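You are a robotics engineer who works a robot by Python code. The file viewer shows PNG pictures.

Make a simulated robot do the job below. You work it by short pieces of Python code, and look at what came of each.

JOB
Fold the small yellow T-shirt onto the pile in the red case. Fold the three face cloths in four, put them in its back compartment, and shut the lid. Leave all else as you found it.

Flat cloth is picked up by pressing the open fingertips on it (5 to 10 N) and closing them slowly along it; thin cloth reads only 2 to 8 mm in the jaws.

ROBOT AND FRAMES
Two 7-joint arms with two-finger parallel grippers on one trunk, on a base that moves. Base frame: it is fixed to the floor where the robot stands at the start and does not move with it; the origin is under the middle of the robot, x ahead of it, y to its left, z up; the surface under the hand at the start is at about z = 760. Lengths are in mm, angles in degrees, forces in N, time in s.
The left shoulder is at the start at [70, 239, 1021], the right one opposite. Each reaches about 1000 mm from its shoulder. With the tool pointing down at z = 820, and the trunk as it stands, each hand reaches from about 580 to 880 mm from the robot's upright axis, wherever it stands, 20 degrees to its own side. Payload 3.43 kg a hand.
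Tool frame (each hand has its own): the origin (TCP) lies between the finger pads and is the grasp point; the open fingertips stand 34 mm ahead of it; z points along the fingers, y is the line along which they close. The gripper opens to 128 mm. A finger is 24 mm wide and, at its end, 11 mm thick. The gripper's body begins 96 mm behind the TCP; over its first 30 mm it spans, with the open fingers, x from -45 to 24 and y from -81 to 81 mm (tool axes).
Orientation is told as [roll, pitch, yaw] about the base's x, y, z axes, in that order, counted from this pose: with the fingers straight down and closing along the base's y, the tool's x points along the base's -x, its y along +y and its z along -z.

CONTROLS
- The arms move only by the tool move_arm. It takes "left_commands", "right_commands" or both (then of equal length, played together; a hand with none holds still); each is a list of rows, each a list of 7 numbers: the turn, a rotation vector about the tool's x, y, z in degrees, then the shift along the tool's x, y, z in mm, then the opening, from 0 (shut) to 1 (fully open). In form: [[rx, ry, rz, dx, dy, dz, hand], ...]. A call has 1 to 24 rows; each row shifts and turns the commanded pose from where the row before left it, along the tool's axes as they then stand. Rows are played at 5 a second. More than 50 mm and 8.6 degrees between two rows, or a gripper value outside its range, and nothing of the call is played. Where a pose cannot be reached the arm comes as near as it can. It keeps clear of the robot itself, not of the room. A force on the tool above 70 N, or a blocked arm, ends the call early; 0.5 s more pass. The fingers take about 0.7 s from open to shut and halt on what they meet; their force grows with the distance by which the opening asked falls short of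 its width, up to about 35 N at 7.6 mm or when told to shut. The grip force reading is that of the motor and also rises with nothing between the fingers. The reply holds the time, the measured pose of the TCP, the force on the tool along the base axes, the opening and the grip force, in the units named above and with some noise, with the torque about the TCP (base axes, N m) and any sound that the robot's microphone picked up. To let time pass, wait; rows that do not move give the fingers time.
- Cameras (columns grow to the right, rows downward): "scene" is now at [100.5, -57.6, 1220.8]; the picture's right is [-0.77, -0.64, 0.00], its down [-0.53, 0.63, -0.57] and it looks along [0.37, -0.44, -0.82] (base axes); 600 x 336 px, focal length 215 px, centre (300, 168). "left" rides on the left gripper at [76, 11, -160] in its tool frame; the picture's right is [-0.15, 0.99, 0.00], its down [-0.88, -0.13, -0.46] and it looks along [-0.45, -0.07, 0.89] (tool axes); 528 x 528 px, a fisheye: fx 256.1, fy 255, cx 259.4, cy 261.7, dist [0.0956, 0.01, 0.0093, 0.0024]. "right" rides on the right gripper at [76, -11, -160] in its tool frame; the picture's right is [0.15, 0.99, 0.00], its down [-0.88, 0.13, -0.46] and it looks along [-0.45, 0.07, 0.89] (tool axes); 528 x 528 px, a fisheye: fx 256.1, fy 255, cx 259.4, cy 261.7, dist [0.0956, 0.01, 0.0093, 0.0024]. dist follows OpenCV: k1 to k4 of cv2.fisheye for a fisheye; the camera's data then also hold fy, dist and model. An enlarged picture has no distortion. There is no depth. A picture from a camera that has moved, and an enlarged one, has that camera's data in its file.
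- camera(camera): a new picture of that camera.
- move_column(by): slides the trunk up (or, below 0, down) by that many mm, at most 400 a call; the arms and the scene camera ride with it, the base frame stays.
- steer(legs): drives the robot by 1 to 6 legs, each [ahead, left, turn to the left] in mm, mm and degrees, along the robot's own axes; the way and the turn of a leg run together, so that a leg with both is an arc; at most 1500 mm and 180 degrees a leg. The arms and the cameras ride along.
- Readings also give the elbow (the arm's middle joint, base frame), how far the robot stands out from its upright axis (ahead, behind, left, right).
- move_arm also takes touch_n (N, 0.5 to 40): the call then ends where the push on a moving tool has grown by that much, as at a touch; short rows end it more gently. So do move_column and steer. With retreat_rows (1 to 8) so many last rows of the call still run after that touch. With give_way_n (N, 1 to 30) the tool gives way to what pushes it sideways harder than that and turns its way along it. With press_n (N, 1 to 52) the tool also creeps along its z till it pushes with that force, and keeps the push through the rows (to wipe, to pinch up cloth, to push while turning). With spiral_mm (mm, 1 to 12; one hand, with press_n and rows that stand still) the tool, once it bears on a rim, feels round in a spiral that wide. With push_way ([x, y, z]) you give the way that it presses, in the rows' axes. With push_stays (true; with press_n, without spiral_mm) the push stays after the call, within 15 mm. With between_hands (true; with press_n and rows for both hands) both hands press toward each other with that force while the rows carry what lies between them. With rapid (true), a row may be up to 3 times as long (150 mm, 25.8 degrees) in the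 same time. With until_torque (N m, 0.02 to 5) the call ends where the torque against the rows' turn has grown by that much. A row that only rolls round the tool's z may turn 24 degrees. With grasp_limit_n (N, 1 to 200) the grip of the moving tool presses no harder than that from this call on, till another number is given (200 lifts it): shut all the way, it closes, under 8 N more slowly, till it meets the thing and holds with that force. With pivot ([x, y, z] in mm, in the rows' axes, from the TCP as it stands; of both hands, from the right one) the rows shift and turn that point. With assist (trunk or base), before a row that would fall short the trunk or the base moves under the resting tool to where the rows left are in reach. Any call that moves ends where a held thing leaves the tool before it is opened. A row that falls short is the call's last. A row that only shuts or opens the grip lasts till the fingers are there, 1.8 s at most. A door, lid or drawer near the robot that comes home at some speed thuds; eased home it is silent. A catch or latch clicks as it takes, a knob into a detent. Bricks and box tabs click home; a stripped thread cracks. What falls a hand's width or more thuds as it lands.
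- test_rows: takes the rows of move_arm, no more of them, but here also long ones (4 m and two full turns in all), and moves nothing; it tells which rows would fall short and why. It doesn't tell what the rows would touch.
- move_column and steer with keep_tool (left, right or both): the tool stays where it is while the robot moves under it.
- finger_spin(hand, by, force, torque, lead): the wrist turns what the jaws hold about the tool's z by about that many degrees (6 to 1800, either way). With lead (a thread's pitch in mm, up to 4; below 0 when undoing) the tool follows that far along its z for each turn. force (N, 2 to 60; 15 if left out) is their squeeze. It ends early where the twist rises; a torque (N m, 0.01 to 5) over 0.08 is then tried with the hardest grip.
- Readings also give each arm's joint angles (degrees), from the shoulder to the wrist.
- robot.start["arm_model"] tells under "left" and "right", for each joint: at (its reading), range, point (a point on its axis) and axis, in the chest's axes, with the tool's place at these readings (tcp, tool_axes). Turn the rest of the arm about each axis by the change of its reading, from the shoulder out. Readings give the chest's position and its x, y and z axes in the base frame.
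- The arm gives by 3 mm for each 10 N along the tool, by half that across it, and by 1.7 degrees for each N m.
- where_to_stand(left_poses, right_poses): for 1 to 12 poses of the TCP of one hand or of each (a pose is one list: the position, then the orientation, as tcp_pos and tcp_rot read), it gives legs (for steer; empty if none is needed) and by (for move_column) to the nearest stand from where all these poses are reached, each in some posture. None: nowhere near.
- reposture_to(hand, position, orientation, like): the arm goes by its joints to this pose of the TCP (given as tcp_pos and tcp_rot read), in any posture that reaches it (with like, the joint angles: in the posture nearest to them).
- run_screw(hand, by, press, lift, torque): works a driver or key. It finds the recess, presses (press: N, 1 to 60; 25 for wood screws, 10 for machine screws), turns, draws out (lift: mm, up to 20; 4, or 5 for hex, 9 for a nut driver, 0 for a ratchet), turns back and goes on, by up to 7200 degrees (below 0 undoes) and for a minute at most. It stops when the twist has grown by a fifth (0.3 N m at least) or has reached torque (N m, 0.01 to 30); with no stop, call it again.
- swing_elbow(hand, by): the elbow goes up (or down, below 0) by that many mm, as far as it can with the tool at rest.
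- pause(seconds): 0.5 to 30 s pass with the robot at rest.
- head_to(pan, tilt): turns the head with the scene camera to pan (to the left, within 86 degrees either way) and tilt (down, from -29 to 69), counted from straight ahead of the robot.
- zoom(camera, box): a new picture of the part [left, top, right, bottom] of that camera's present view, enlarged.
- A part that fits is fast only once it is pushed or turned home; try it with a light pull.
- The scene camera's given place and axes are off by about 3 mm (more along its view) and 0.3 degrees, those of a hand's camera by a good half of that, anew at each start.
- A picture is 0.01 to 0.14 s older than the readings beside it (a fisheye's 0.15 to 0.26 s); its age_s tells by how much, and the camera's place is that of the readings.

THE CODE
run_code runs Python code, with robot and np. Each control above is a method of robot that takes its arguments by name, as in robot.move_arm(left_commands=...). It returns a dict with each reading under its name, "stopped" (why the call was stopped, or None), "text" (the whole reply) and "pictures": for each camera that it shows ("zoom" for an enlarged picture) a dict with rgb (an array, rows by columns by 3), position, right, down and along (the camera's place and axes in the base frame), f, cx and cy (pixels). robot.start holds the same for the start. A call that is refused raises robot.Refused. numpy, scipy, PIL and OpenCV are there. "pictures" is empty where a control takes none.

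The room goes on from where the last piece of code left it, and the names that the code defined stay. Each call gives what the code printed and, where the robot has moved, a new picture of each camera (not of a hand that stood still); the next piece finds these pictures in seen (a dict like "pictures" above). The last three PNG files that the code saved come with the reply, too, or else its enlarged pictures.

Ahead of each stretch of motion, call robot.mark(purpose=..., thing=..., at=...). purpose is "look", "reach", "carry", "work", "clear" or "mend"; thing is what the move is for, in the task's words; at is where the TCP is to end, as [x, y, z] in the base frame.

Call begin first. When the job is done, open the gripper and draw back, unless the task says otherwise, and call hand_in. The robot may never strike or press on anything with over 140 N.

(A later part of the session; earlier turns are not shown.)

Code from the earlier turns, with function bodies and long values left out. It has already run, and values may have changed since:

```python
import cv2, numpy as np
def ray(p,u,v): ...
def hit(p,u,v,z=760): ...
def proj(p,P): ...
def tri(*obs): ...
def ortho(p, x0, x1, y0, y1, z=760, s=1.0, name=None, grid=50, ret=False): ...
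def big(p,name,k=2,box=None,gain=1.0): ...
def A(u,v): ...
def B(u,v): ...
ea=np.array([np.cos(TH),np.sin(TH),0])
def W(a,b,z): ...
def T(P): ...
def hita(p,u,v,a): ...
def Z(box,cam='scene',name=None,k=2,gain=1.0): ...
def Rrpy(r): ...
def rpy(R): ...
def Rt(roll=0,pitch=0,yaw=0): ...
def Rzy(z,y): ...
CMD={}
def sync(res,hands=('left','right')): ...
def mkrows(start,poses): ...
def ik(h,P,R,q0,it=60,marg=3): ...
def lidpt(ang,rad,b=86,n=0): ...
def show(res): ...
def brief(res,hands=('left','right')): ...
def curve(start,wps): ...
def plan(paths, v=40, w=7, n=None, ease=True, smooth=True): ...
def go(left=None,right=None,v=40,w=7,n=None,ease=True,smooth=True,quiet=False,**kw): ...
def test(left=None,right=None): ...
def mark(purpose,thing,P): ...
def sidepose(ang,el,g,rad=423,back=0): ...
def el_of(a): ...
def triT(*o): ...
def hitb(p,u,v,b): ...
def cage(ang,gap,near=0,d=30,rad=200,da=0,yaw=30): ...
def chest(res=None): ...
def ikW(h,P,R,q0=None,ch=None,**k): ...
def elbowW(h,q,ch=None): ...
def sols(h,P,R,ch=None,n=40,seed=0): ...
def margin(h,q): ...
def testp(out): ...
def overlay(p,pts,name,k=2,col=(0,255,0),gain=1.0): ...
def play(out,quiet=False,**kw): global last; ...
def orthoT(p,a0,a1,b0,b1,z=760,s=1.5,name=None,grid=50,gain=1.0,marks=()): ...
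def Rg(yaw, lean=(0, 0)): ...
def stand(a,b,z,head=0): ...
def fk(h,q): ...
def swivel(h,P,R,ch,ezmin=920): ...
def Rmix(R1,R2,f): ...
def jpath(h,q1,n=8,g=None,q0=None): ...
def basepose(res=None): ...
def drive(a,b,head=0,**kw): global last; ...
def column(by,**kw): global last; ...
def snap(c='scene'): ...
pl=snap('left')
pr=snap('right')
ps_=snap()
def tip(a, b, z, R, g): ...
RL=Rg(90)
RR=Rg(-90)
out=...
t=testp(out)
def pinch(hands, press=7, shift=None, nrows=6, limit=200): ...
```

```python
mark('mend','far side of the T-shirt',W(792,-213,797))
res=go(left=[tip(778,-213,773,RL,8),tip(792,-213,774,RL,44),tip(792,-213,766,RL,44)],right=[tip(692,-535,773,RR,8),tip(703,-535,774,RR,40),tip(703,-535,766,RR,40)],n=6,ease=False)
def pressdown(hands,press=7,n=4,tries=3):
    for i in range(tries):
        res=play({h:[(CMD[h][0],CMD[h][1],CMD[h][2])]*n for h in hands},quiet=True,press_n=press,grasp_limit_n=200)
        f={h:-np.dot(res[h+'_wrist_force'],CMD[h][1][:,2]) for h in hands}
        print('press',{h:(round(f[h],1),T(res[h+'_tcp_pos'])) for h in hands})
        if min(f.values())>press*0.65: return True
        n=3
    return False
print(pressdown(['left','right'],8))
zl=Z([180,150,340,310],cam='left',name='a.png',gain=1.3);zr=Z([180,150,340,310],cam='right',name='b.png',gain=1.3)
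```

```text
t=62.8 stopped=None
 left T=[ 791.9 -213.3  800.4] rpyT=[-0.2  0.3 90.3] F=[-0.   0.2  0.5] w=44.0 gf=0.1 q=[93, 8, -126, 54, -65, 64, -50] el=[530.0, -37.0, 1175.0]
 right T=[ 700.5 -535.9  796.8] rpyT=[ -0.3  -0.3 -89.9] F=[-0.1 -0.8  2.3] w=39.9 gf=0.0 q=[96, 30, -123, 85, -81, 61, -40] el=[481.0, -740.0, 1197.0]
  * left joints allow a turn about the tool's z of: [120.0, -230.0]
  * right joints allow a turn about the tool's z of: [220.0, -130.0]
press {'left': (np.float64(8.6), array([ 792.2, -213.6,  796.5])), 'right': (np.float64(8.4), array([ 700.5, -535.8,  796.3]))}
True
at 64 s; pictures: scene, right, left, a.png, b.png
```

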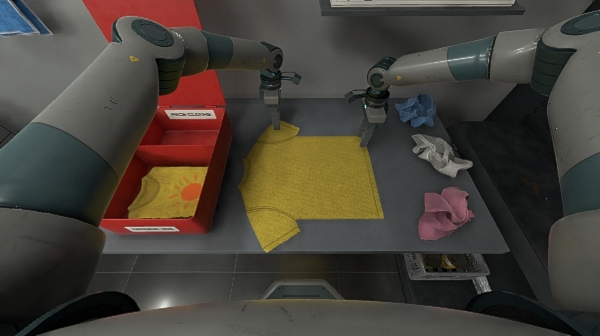

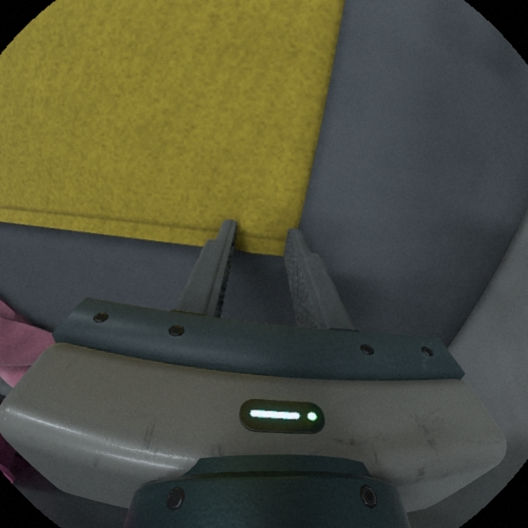

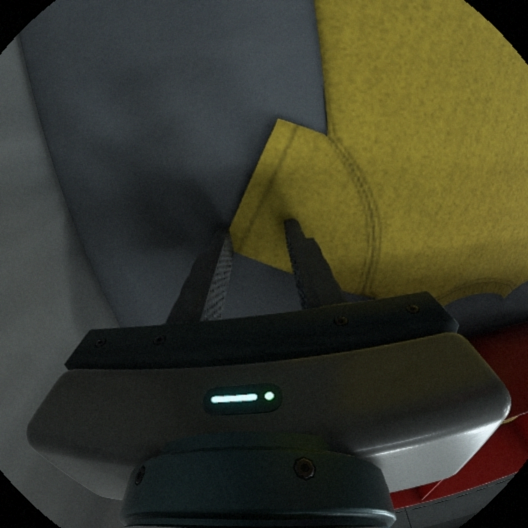

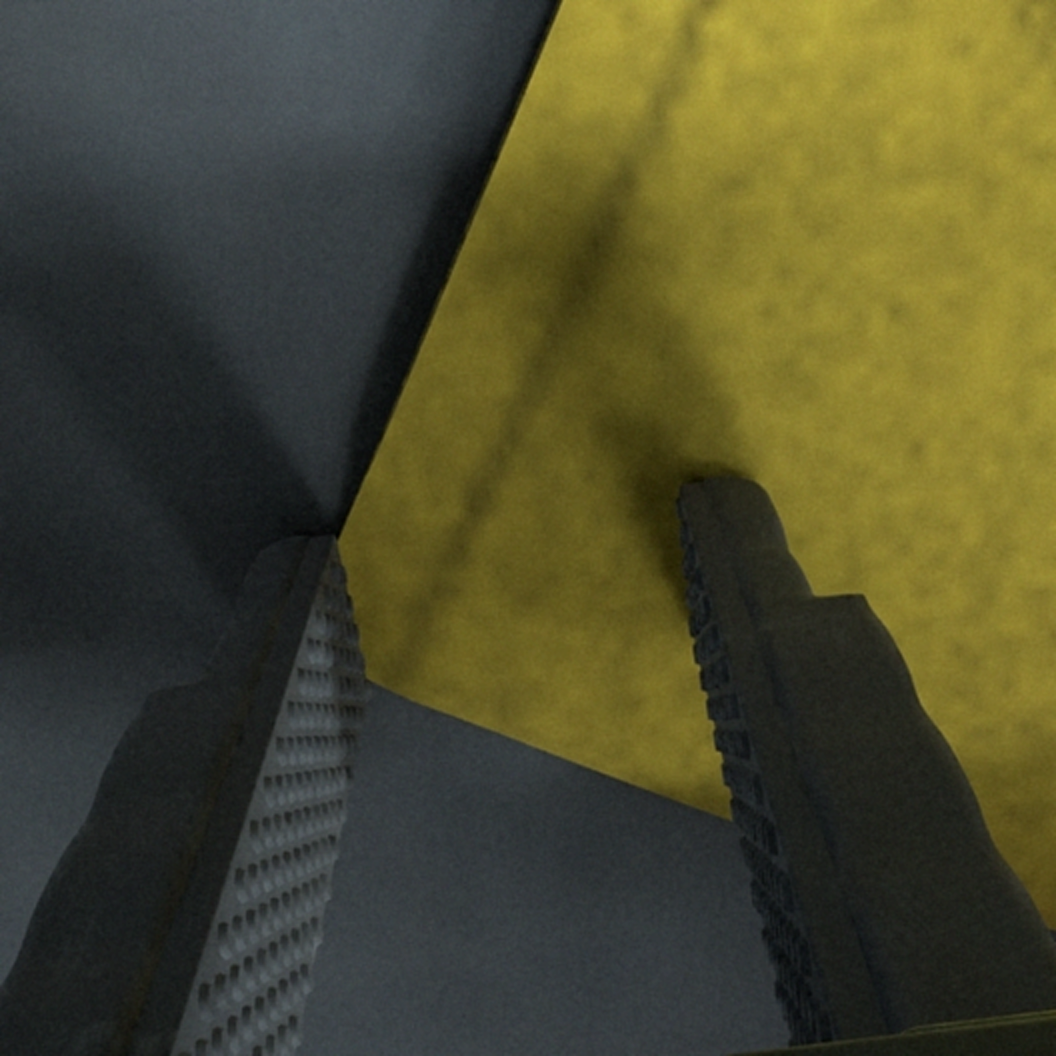

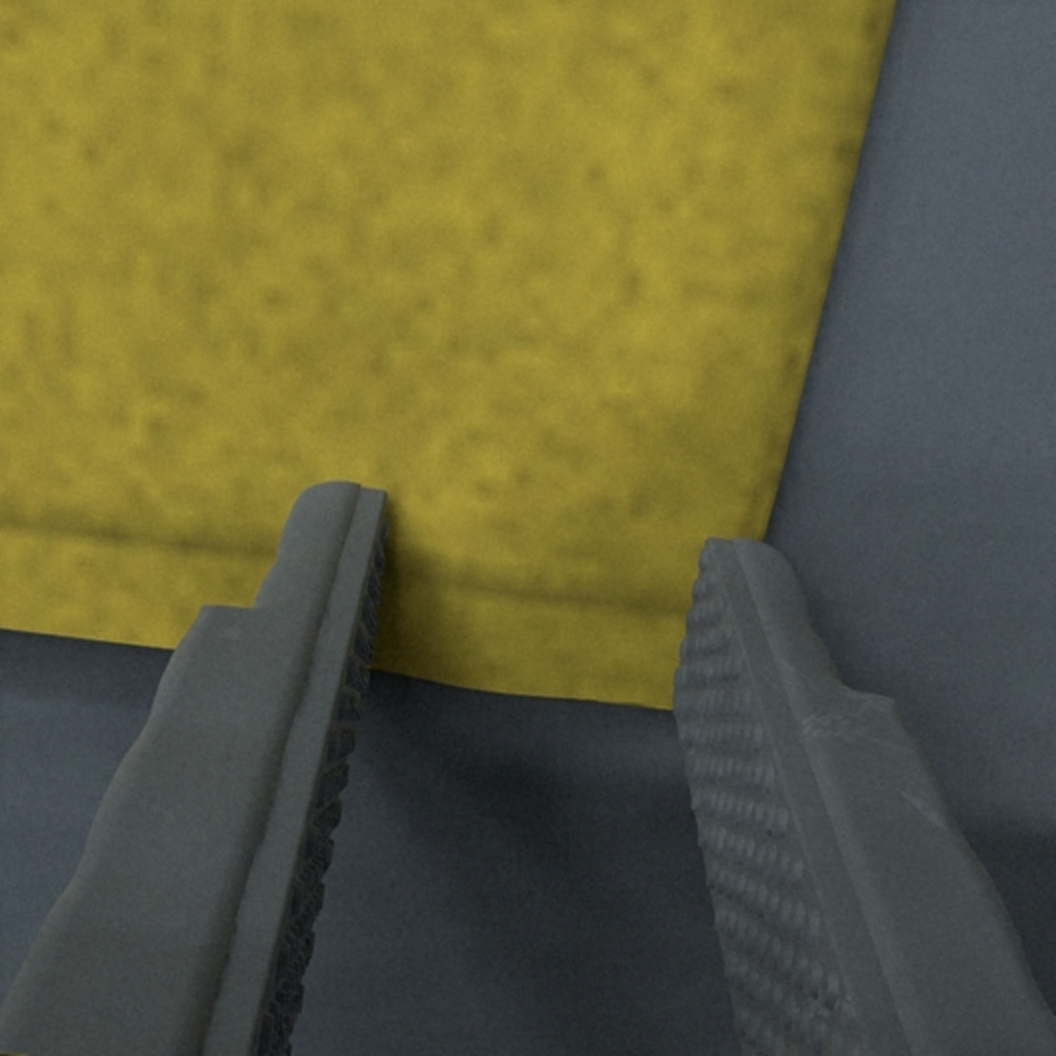

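```python
def closeup(hands,press=8,shift=None,nrows=7):
    out={};keep={}
    for h in hands:
        P,R,g=CMD[h];s=(shift or {}).get(h,np.zeros(3))
        out[h]=[(P+s*f,R,g*(1-f)) for f in np.linspace(0,1,nrows+1)[1:]]+[(P+s,R,0.)];keep[h]=(P+s,R)
    res=play(out,press_n=press)
    for h in hands:
        z=keep[h][1][:,2];f=-np.dot(res[h+'_wrist_force'],z)
        d=(np.array(res[h+'_tcp_pos'])-keep[h][0])@z+0.35*max(f,0)
        CMD[h]=[keep[h][0]+z*d,keep[h][1],0.]
    return res
mark('work','far side of the T-shirt',W(776,-213,796))
res=closeup(['left','right'],shift={'left':-ea*15,'right':-ea*13})
zl=Z([180,150,340,310],cam='left',name='a.png',gain=1.3);zr=Z([180,150,340,310],cam='right',name='b.png',gain=1.3)
```

```text
t=65.7 stopped=None
 left T=[ 779.8 -214.1  796.6] rpyT=[-0.5  0.2 90.3] F=[ 4.6 -0.5  7.3] w=2.2 gf=34.9 q=[94, 9, -126, 58, -66, 62, -47] el=[529.0, -29.0, 1180.0]
 right T=[ 689.7 -534.3  796.6] rpyT=[  0.   -0.2 -90.1] F=[4.2 0.2 7.5] w=2.5 gf=34.8 q=[97, 31, -124, 88, -82, 60, -38] el=[478.0, -746.0, 1199.0]
  * left joints allow a turn about the tool's z of: [120.0, -220.0]
  * right joints allow a turn about the tool's z of: [210.0, -130.0]
at 66 s; pictures: scene, right, left, a.png, b.png
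```

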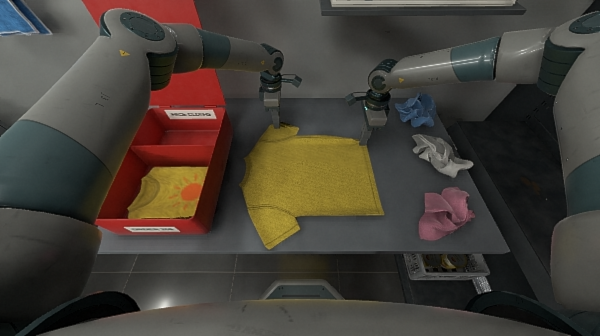

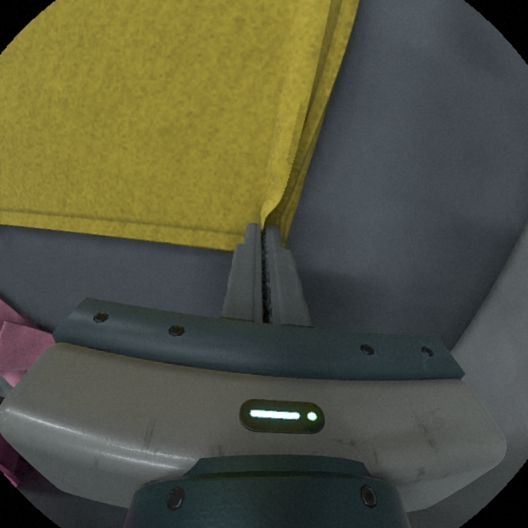

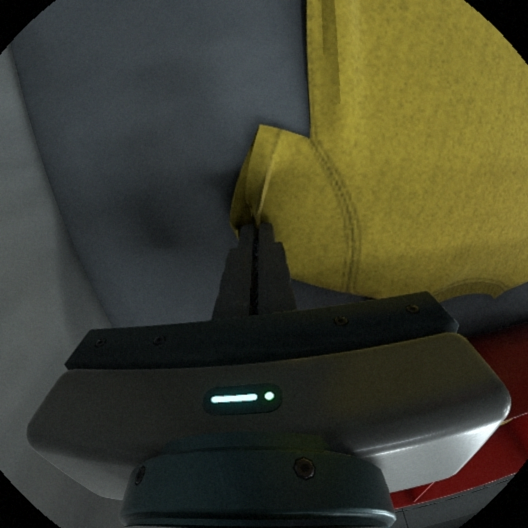

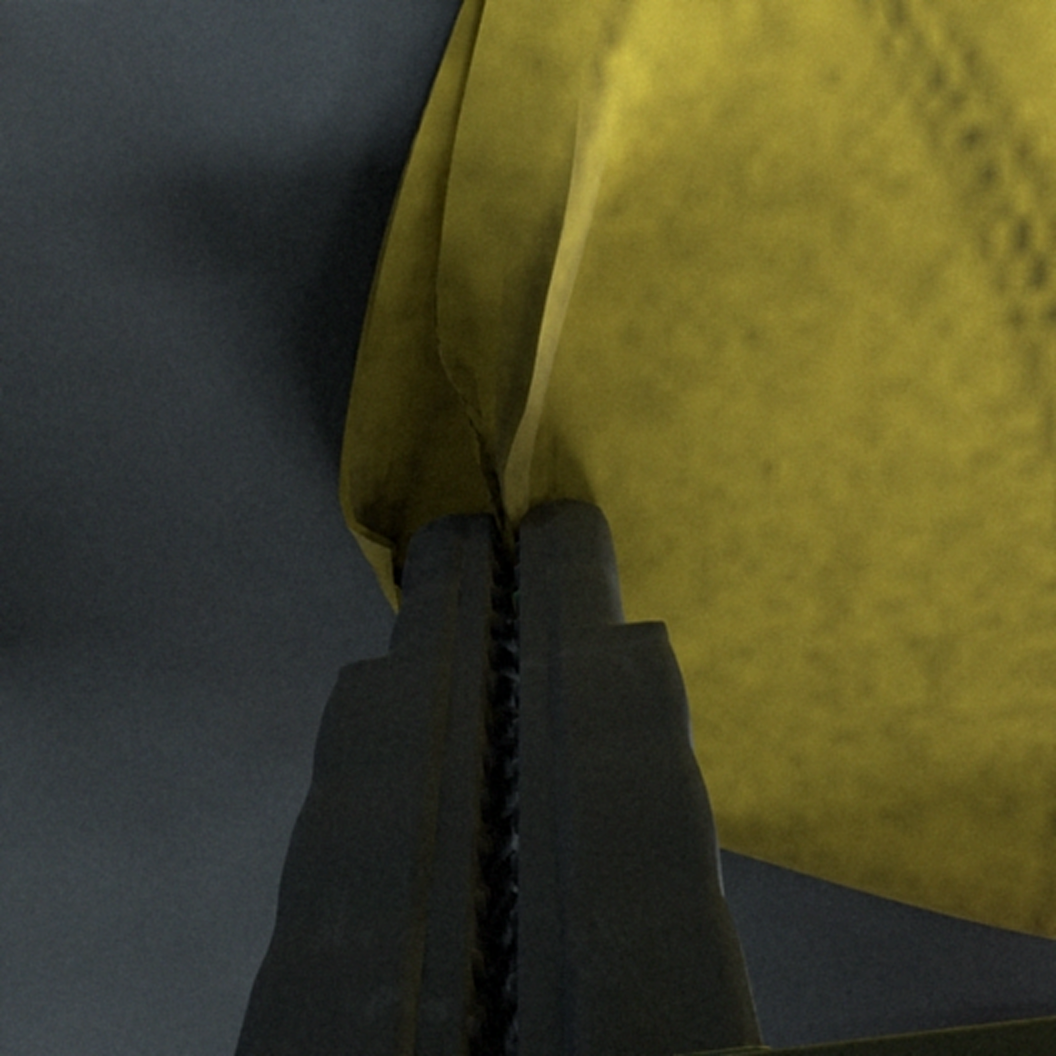

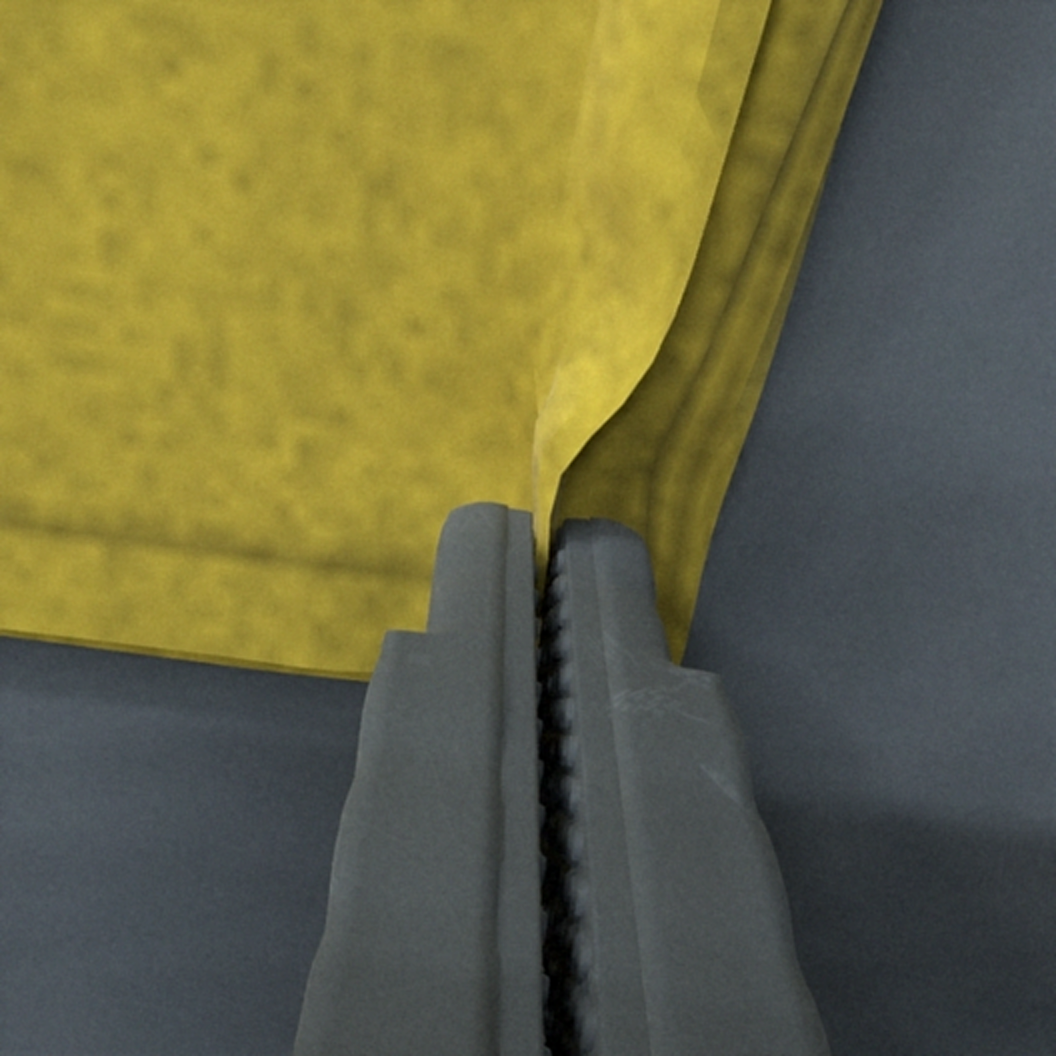

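```python
zs=Z([220,105,400,265]);orthoT(zs,280,880,-620,-60,z=765,s=1.7,name='c.png')
res=go(left=[tip(770,-213,800,RL,0),tip(725,-213,845,RL,0),tip(665,-213,865,RL,0)],right=[tip(686,-535,780,RR,0),tip(676,-535,797,RR,0),tip(658,-535,806,RR,0)],v=22)
zs=Z([220,105,400,225],name='a.png',gain=1.2)
```

```text
t=68.1 stopped=None
 left T=[ 664.8 -213.1  898.3] rpyT=[ 0.   0.  89.8] F=[ 0.4 -0.9  0.2] w=2.2 gf=35.8 q=[109, 19, -125, 93, -72, 62, -26] el=[500.0, 47.0, 1286.0]
 right T=[ 658.4 -534.7  839. ] rpyT=[ -0.2   0.4 -90.1] F=[ 0.3  0.3 -0.7] w=2.5 gf=34.9 q=[102, 35, -123, 96, -82, 63, -33] el=[461.0, -770.0, 1228.0]
  * left joints allow a turn about the tool's z of: [140.0, -210.0]
  * right joints allow a turn about the tool's z of: [210.0, -130.0]
at 68 s; pictures: scene, right, left, c.png, a.png
```

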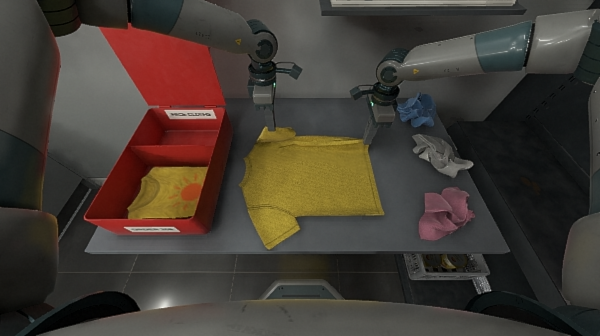

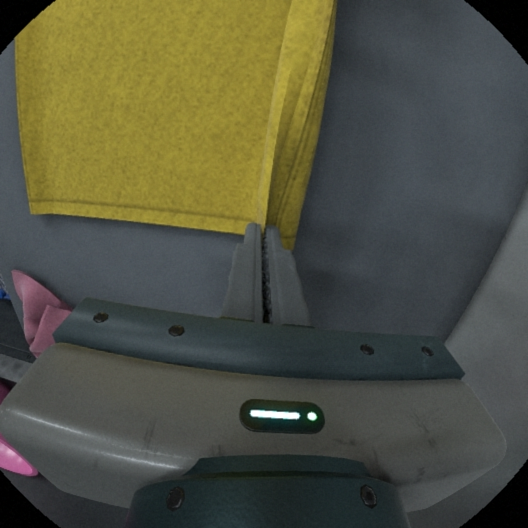

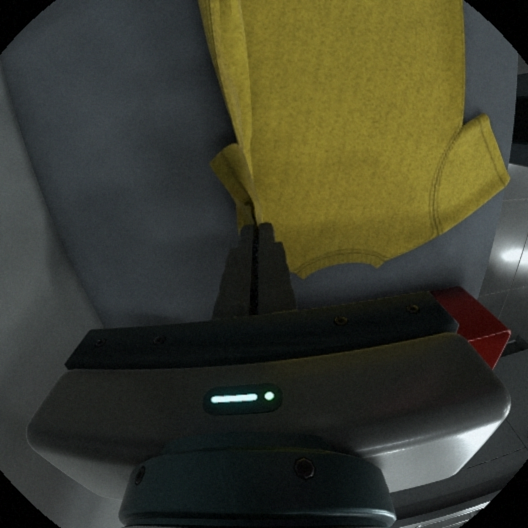

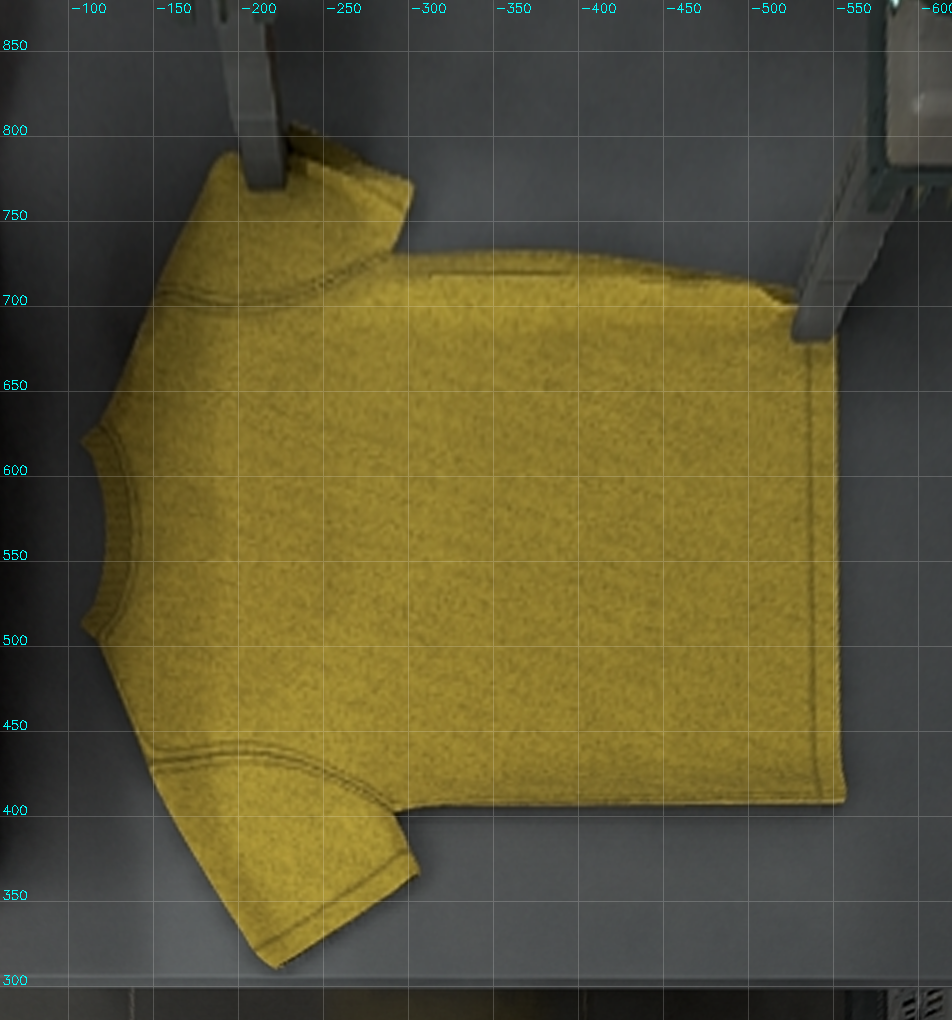

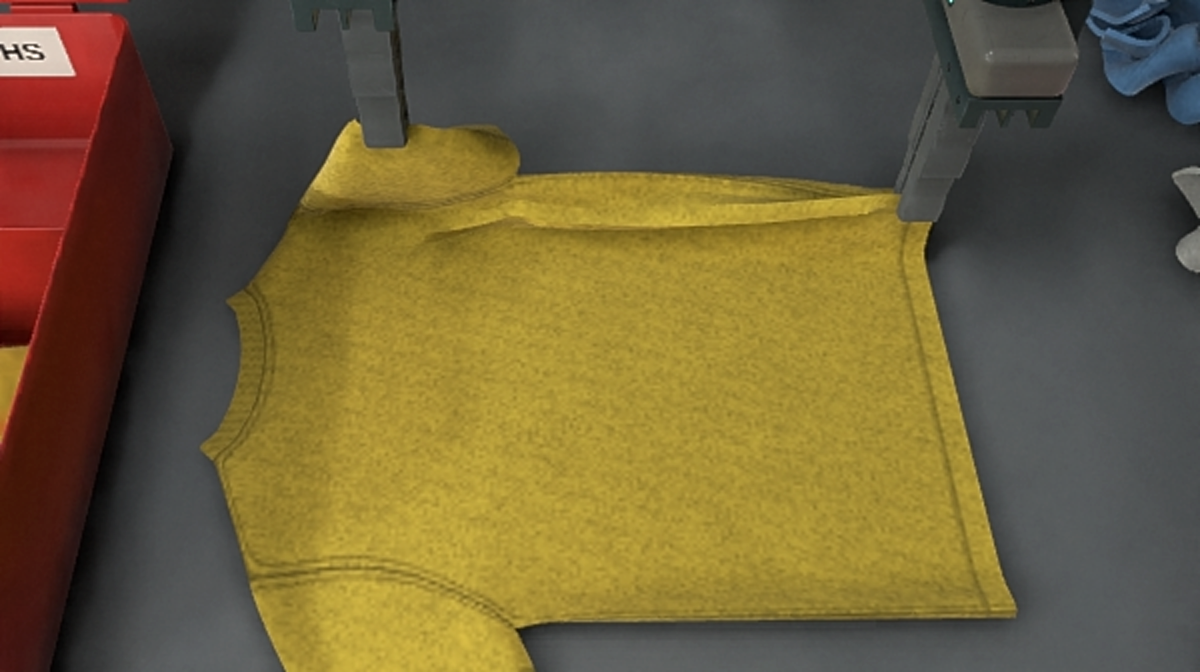

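```python
out=plan({'left':[tip(605,-213,848,Rg(90,(15,0)),0),tip(560,-213,815,Rg(90,(28,0)),0),tip(537,-213,786,Rg(90,(38,0)),0)],
          'right':[tip(628,-536,809,Rg(-90,(15,0)),0),tip(603,-537,799,Rg(-90,(28,0)),0),tip(588,-537,783,Rg(-90,(38,0)),0)]},v=22,w=5)
t=testp(out);print(t)
if 'every' in t:
    mark('work','far side of the T-shirt',out['left'][-1][0])
    res=play(out)
    zs=Z([220,105,400,225],name='a.png',gain=1.2)
    orthoT(zs,380,800,-620,-60,z=770,s=1.9,name='b.png')
```

```text
every row is in reach
t=70.7 stopped=None
 left T=[ 515.4 -212.8  811.4] rpyT=[-38.   -0.3  89.8] F=[-0.2 -1.4  2. ] w=2.2 gf=35.0 q=[92, 18, -130, 138, -150, 88, 44] el=[518.0, 38.0, 1168.0]
 right T=[ 566.6 -536.6  808.2] rpyT=[ 38.    0.  -90.1] F=[-0.2  0.5  0.6] w=2.5 gf=35.2 q=[87, 47, -123, 135, -157, 75, 17] el=[408.0, -842.0, 1139.0]
  * left joints allow a turn about the tool's z of: [230.0, -170.0]
  * right joints allow a turn about the tool's z of: [210.0, -210.0]
at 71 s; pictures: scene, right, left, a.png, b.png
```

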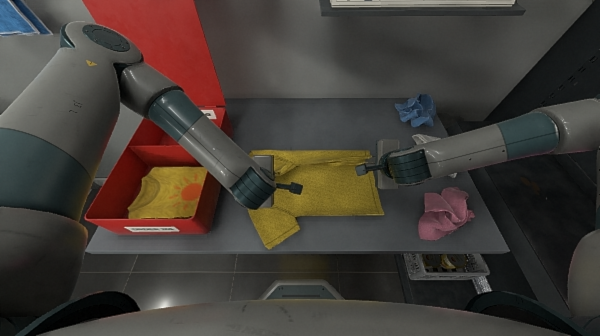

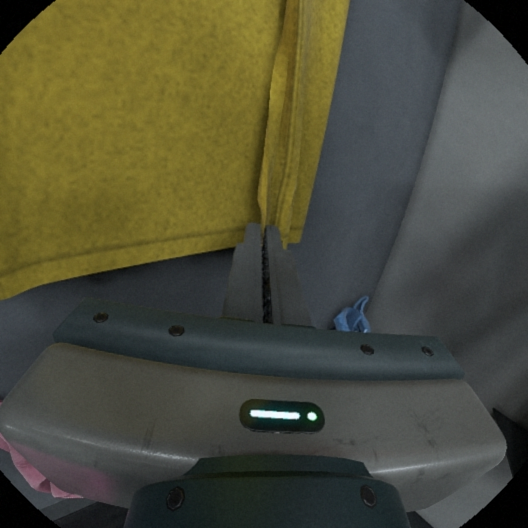

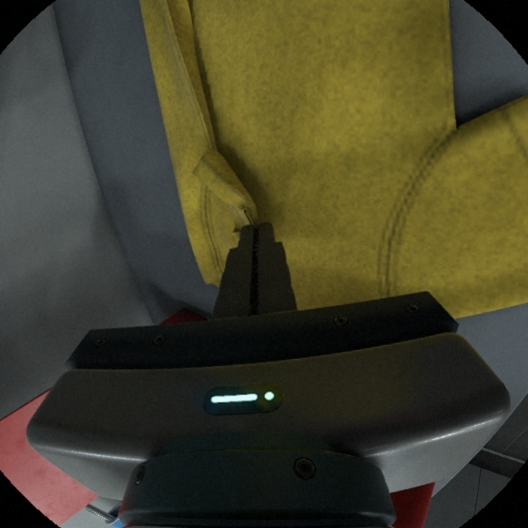

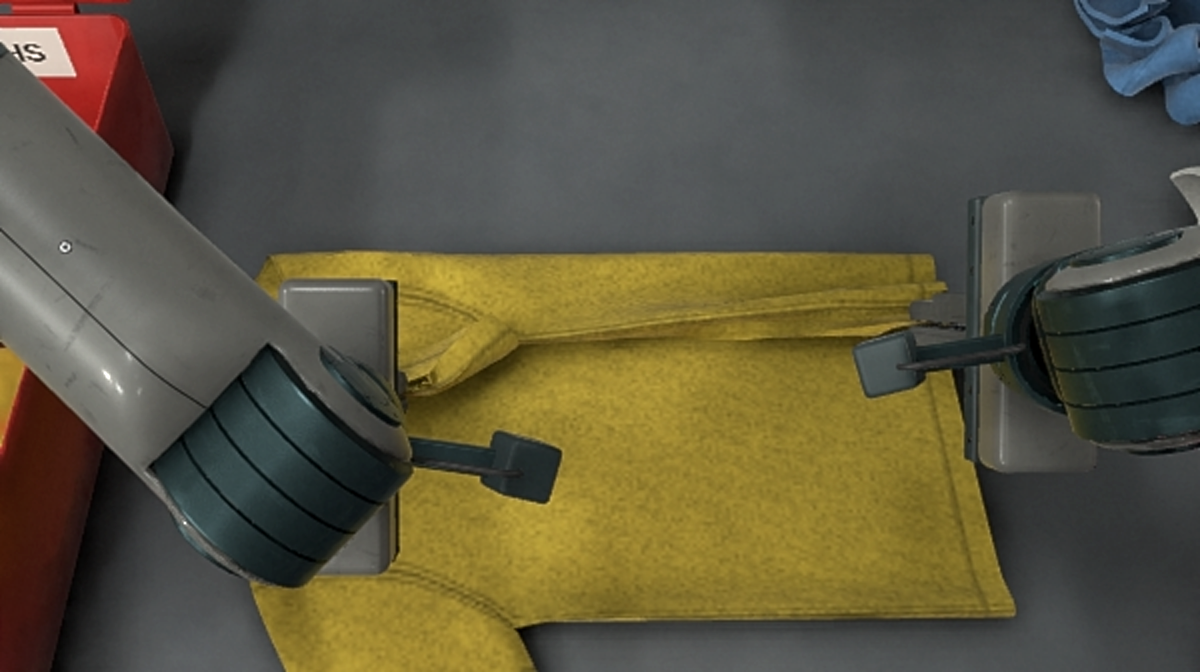

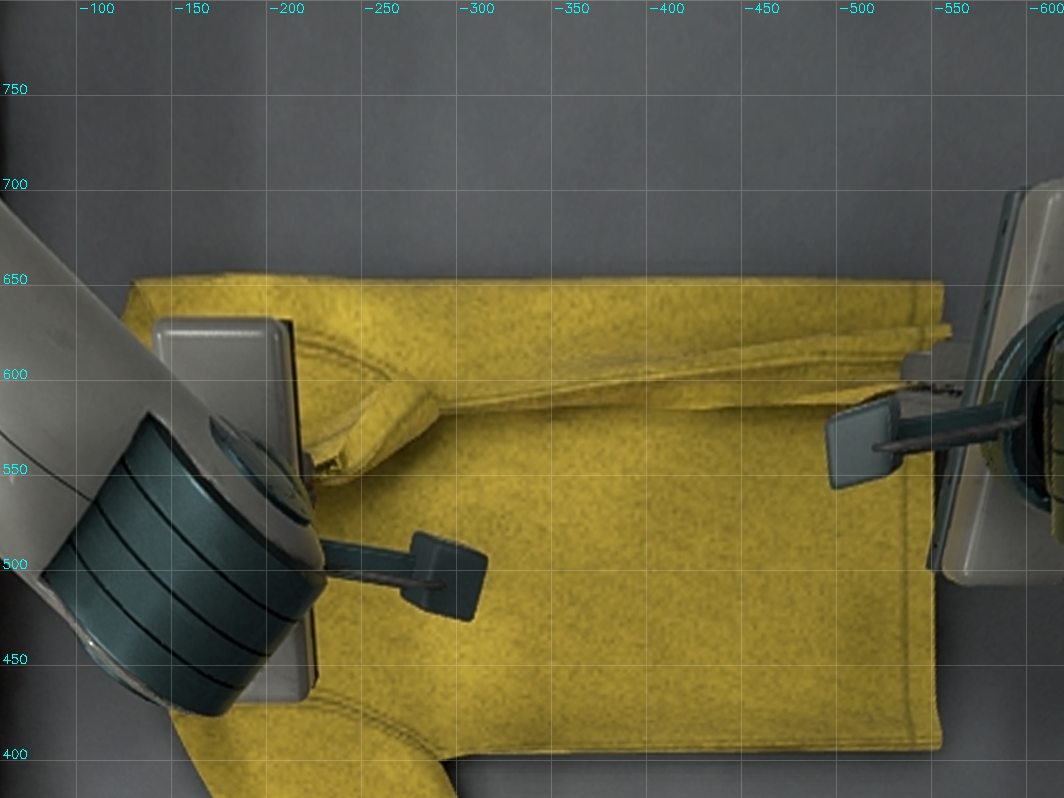

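```python
Rl2=Rg(90,(38,0));Rr2=Rg(-90,(38,0))
out=plan({'left':[tip(535,-213,782,Rl2,18),tip(515,-213,790,Rl2,24),tip(490,-213,835,Rg(90,(15,0)),34),tip(460,-213,870,Rg(90),44)],
          'right':[tip(586,-537,781,Rr2,18),tip(566,-537,789,Rr2,24),tip(535,-537,835,Rg(-90,(15,0)),34),tip(500,-537,870,Rg(-90),40)]},v=24,w=6)
t=testp(out);print(t)
if 'every' in t:
    mark('clear','small yellow T-shirt',out['left'][-1][0])
    go(left=[(None,None,18/128)],right=[(None,None,18/128)],n=1,quiet=True)
    res=play(out)
    zs=Z([220,125,400,260],name='a.png',gain=1.2)
    orthoT(seen['left'] if False else snap('left'),280,720,-620,-60,z=768,s=1.9,name='b.png',gain=1.2)
    orthoT(snap('right'),280,720,-620,-60,z=768,s=1.9,name='c.png',gain=1.2)
```

```text
every row is in reach
t=74.0 stopped=None
 left T=[ 460.1 -212.7  903.7] rpyT=[-0.1 -0.2 89.8] F=[0.4 0.4 0.3] w=42.3 gf=0.0 q=[108, 26, -117, 131, -90, 66, 11] el=[484.0, 94.0, 1281.0]
 right T=[ 499.7 -536.4  904.9] rpyT=[  0.2   0.  -90.1] F=[ 0.1 -0.5 -0.4] w=39.3 gf=0.1 q=[107, 48, -117, 129, -90, 72, -11] el=[399.0, -842.0, 1249.0]
  * left joints allow a turn about the tool's z of: [180.0, -160.0]
  * right joints allow a turn about the tool's z of: [180.0, -160.0]
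at 74 s; pictures: scene, right, left, a.png, b.png, c.png
```

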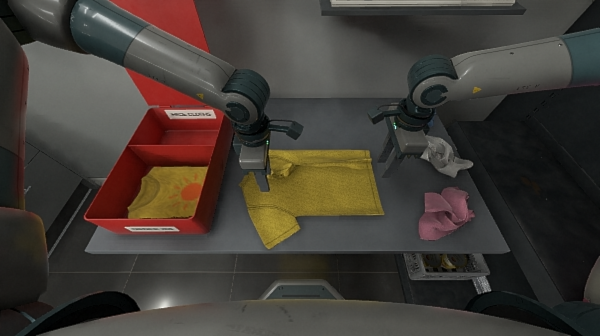

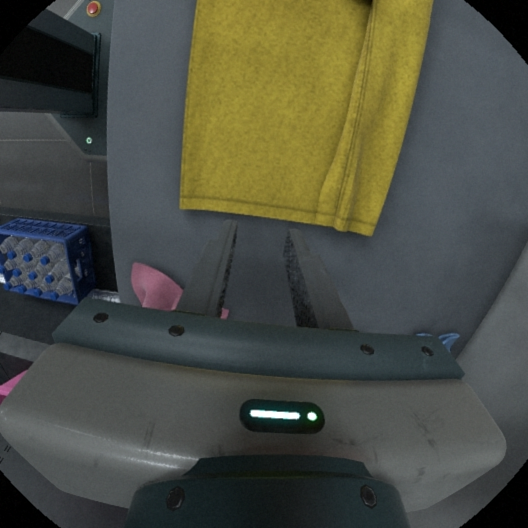

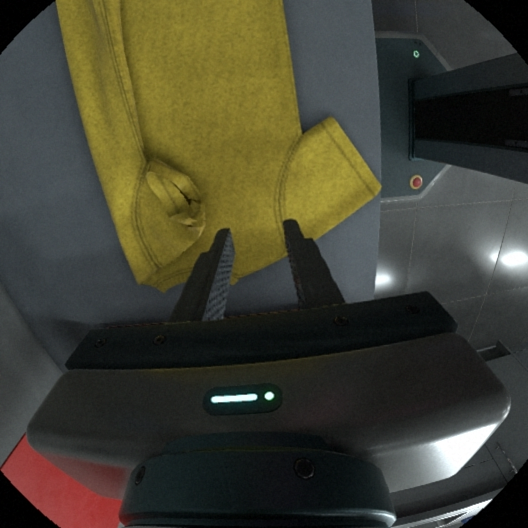

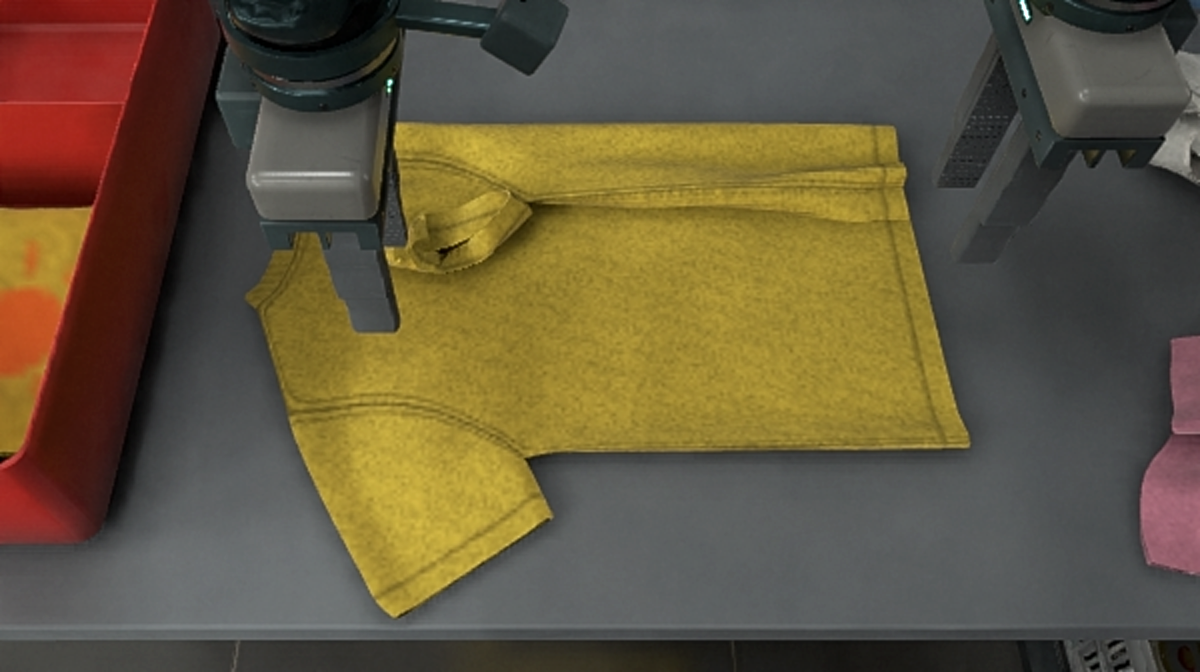

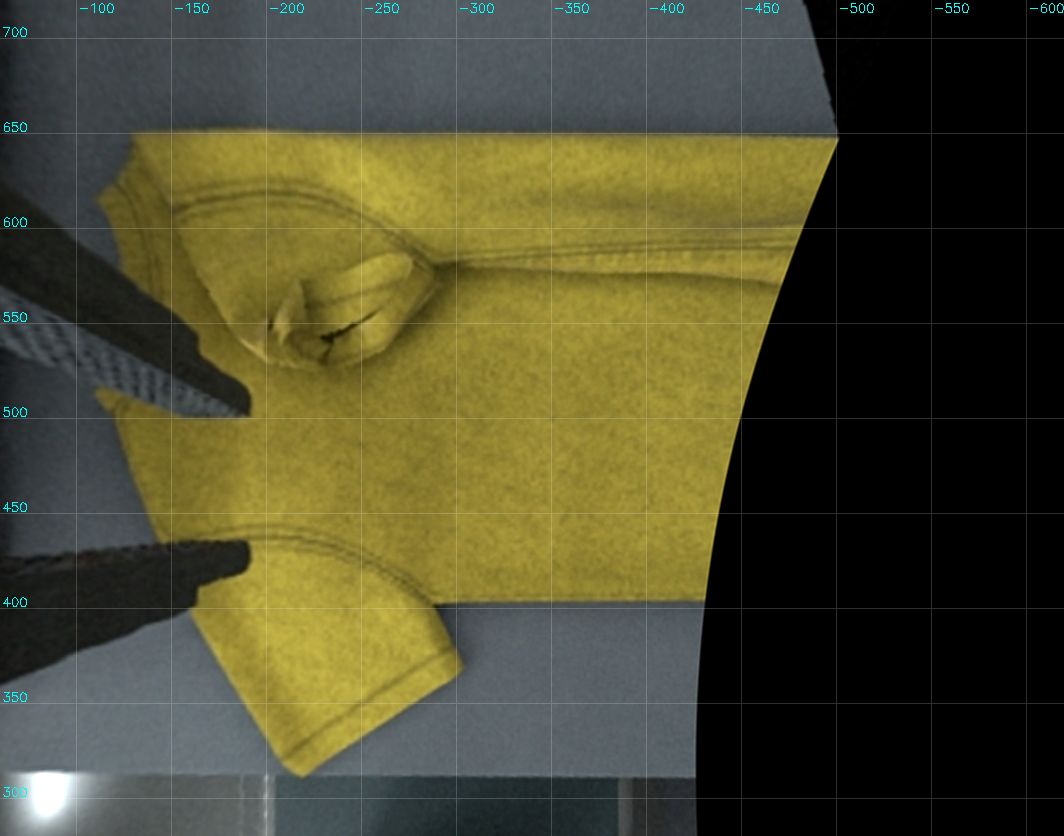

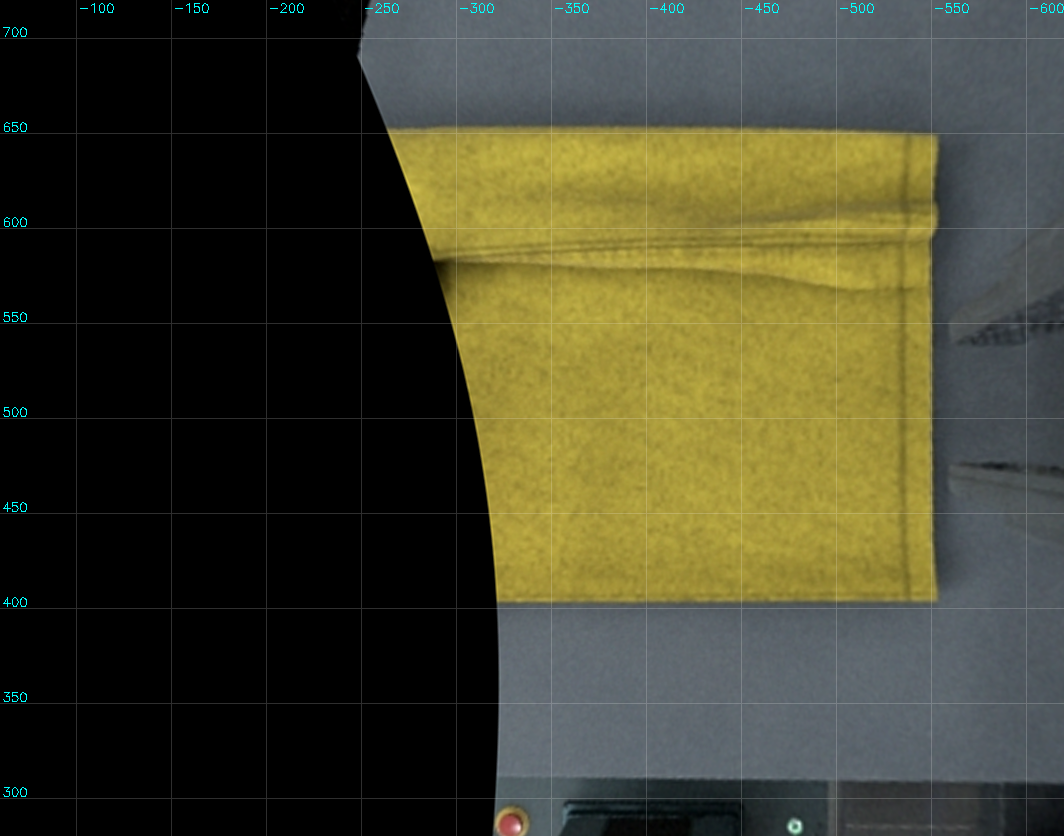

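```python
zl=Z([115,130,235,270],cam='left',name='a.png',gain=1.4)
zs=Z([258,150,310,185],name='b.png',gain=1.3)
```

```text
at 74 s; pictures: a.png, b.png
```

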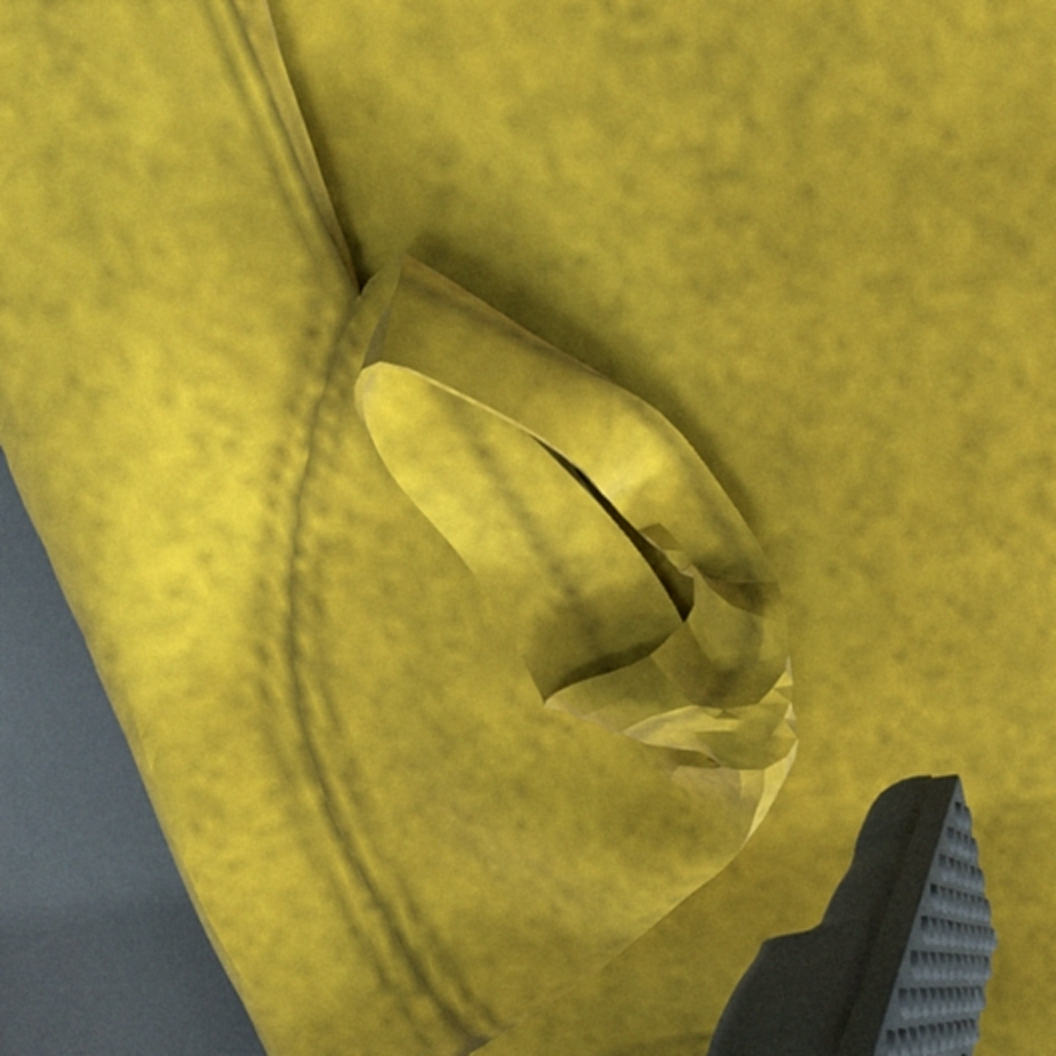

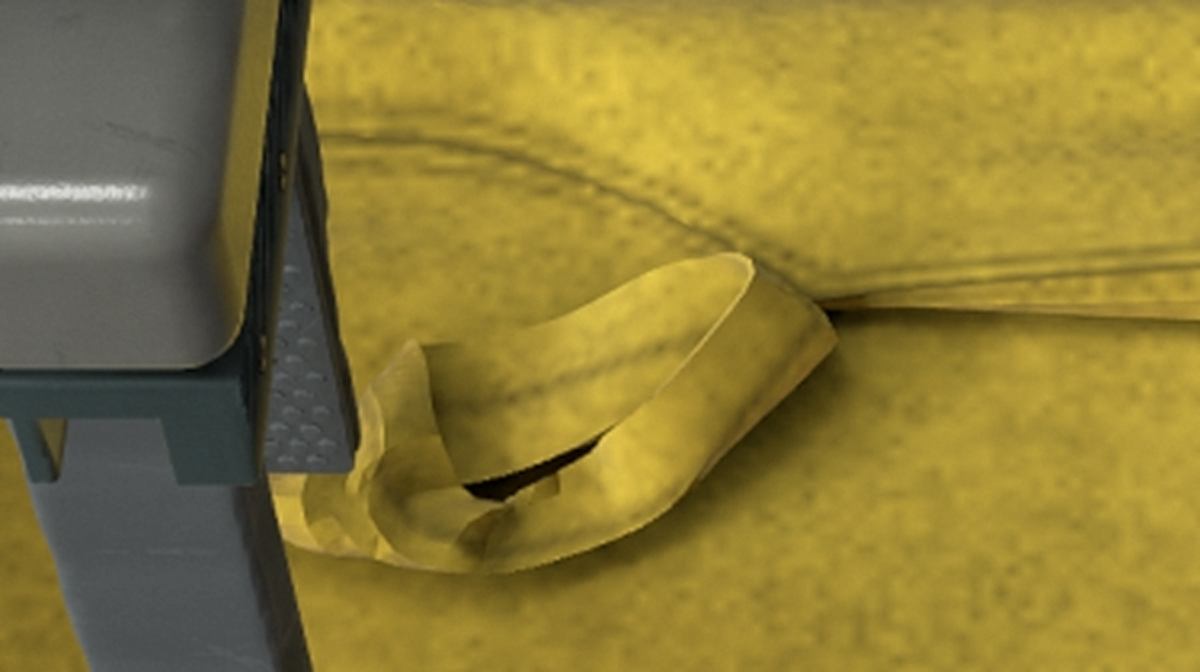

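```python
print(triT((zs,750,258),(zl,372,365)),triT((zs,415,342),(zl,546,703)),triT((zs,815,303),(zl,360,292)),triT((zs,836,340),(zl,406,256)),triT((zs,465,485),(zl,686,620)))
for da,dz in ((0,0),(-60,0),(-60,60),(0,120),(-100,60)):
    ch=stand(35+da,-306,1168+dz);s=''
    for h,p in (('left',tip(345,-213,763,Rg(90),0)),('right',tip(425,-536,763,Rg(-90),0)),('left',tip(625,-213,785,Rg(90,(-30,0)),0)),('right',tip(560,-536,785,Rg(-90,(-30,0)),0))):
        o=swivel(h,p[0],p[1],ch);s+=' | '+('--' if o is None else 'm%d ez%d'%(o[0],o[1][6]))
    print(da,dz,s)
```

```text
(array([ 560.5, -279.6,  815.5]), [1.2, 1.2]) (array([ 562.5, -221.9,  789.1]), [0.8, 0.8]) (array([ 571.9, -289.1,  786.2]), [1.8, 1.8]) (array([ 562. , -292.9,  789.2]), [1.8, 1.8]) (array([ 536.9, -231.2,  783.7]), [1.1, 1.1])
0 0  | -- | m6 ez-1 | m27 ez-47 | m25 ez-47
-60 0  | m9 ez31 | m16 ez-8 | m20 ez-62 | m26 ez-55
-60 60  | m13 ez25 | m21 ez-10 | m20 ez-68 | m25 ez-58
0 120  | m12 ez39 | m17 ez0 | m27 ez-55 | m31 ez-49
-100 60  | m19 ez16 | m27 ez-15 | -- | m26 ez-65
at 74 s; pictures: none, as the robot has not moved
```

```python
out=plan({'left':[tip(570,-245,858,Rg(90),0),tip(612,-256,822,Rg(90),0),tip(607,-256,790,Rg(90),0)]},v=36)
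mark('work','cuff of the T-shirt',W(495,-262,812))
res=play(out,quiet=True)
res=go(left=[tip(570,-256,785,Rg(90),0),tip(530,-259,778,Rg(90),0),tip(492,-262,776,Rg(90),0),tip(470,-258,800,Rg(90),10),tip(440,-235,850,Rg(90),30)],v=18)
zs=Z([235,135,335,215],name='a.png',gain=1.3)
```

```text
t=79.1 stopped=None
 left T=[ 440.1 -234.6  883.5] rpyT=[ 0.3 -0.2 89.8] F=[-0.2 -0.5  0.4] w=30.9 gf=0.0 q=[106, 22, -117, 132, -93, 65, 18] el=[498.0, 64.0, 1268.0]
  * left joints allow a turn about the tool's z of: [190.0, -150.0]
at 79 s; pictures: scene, left, a.png
```

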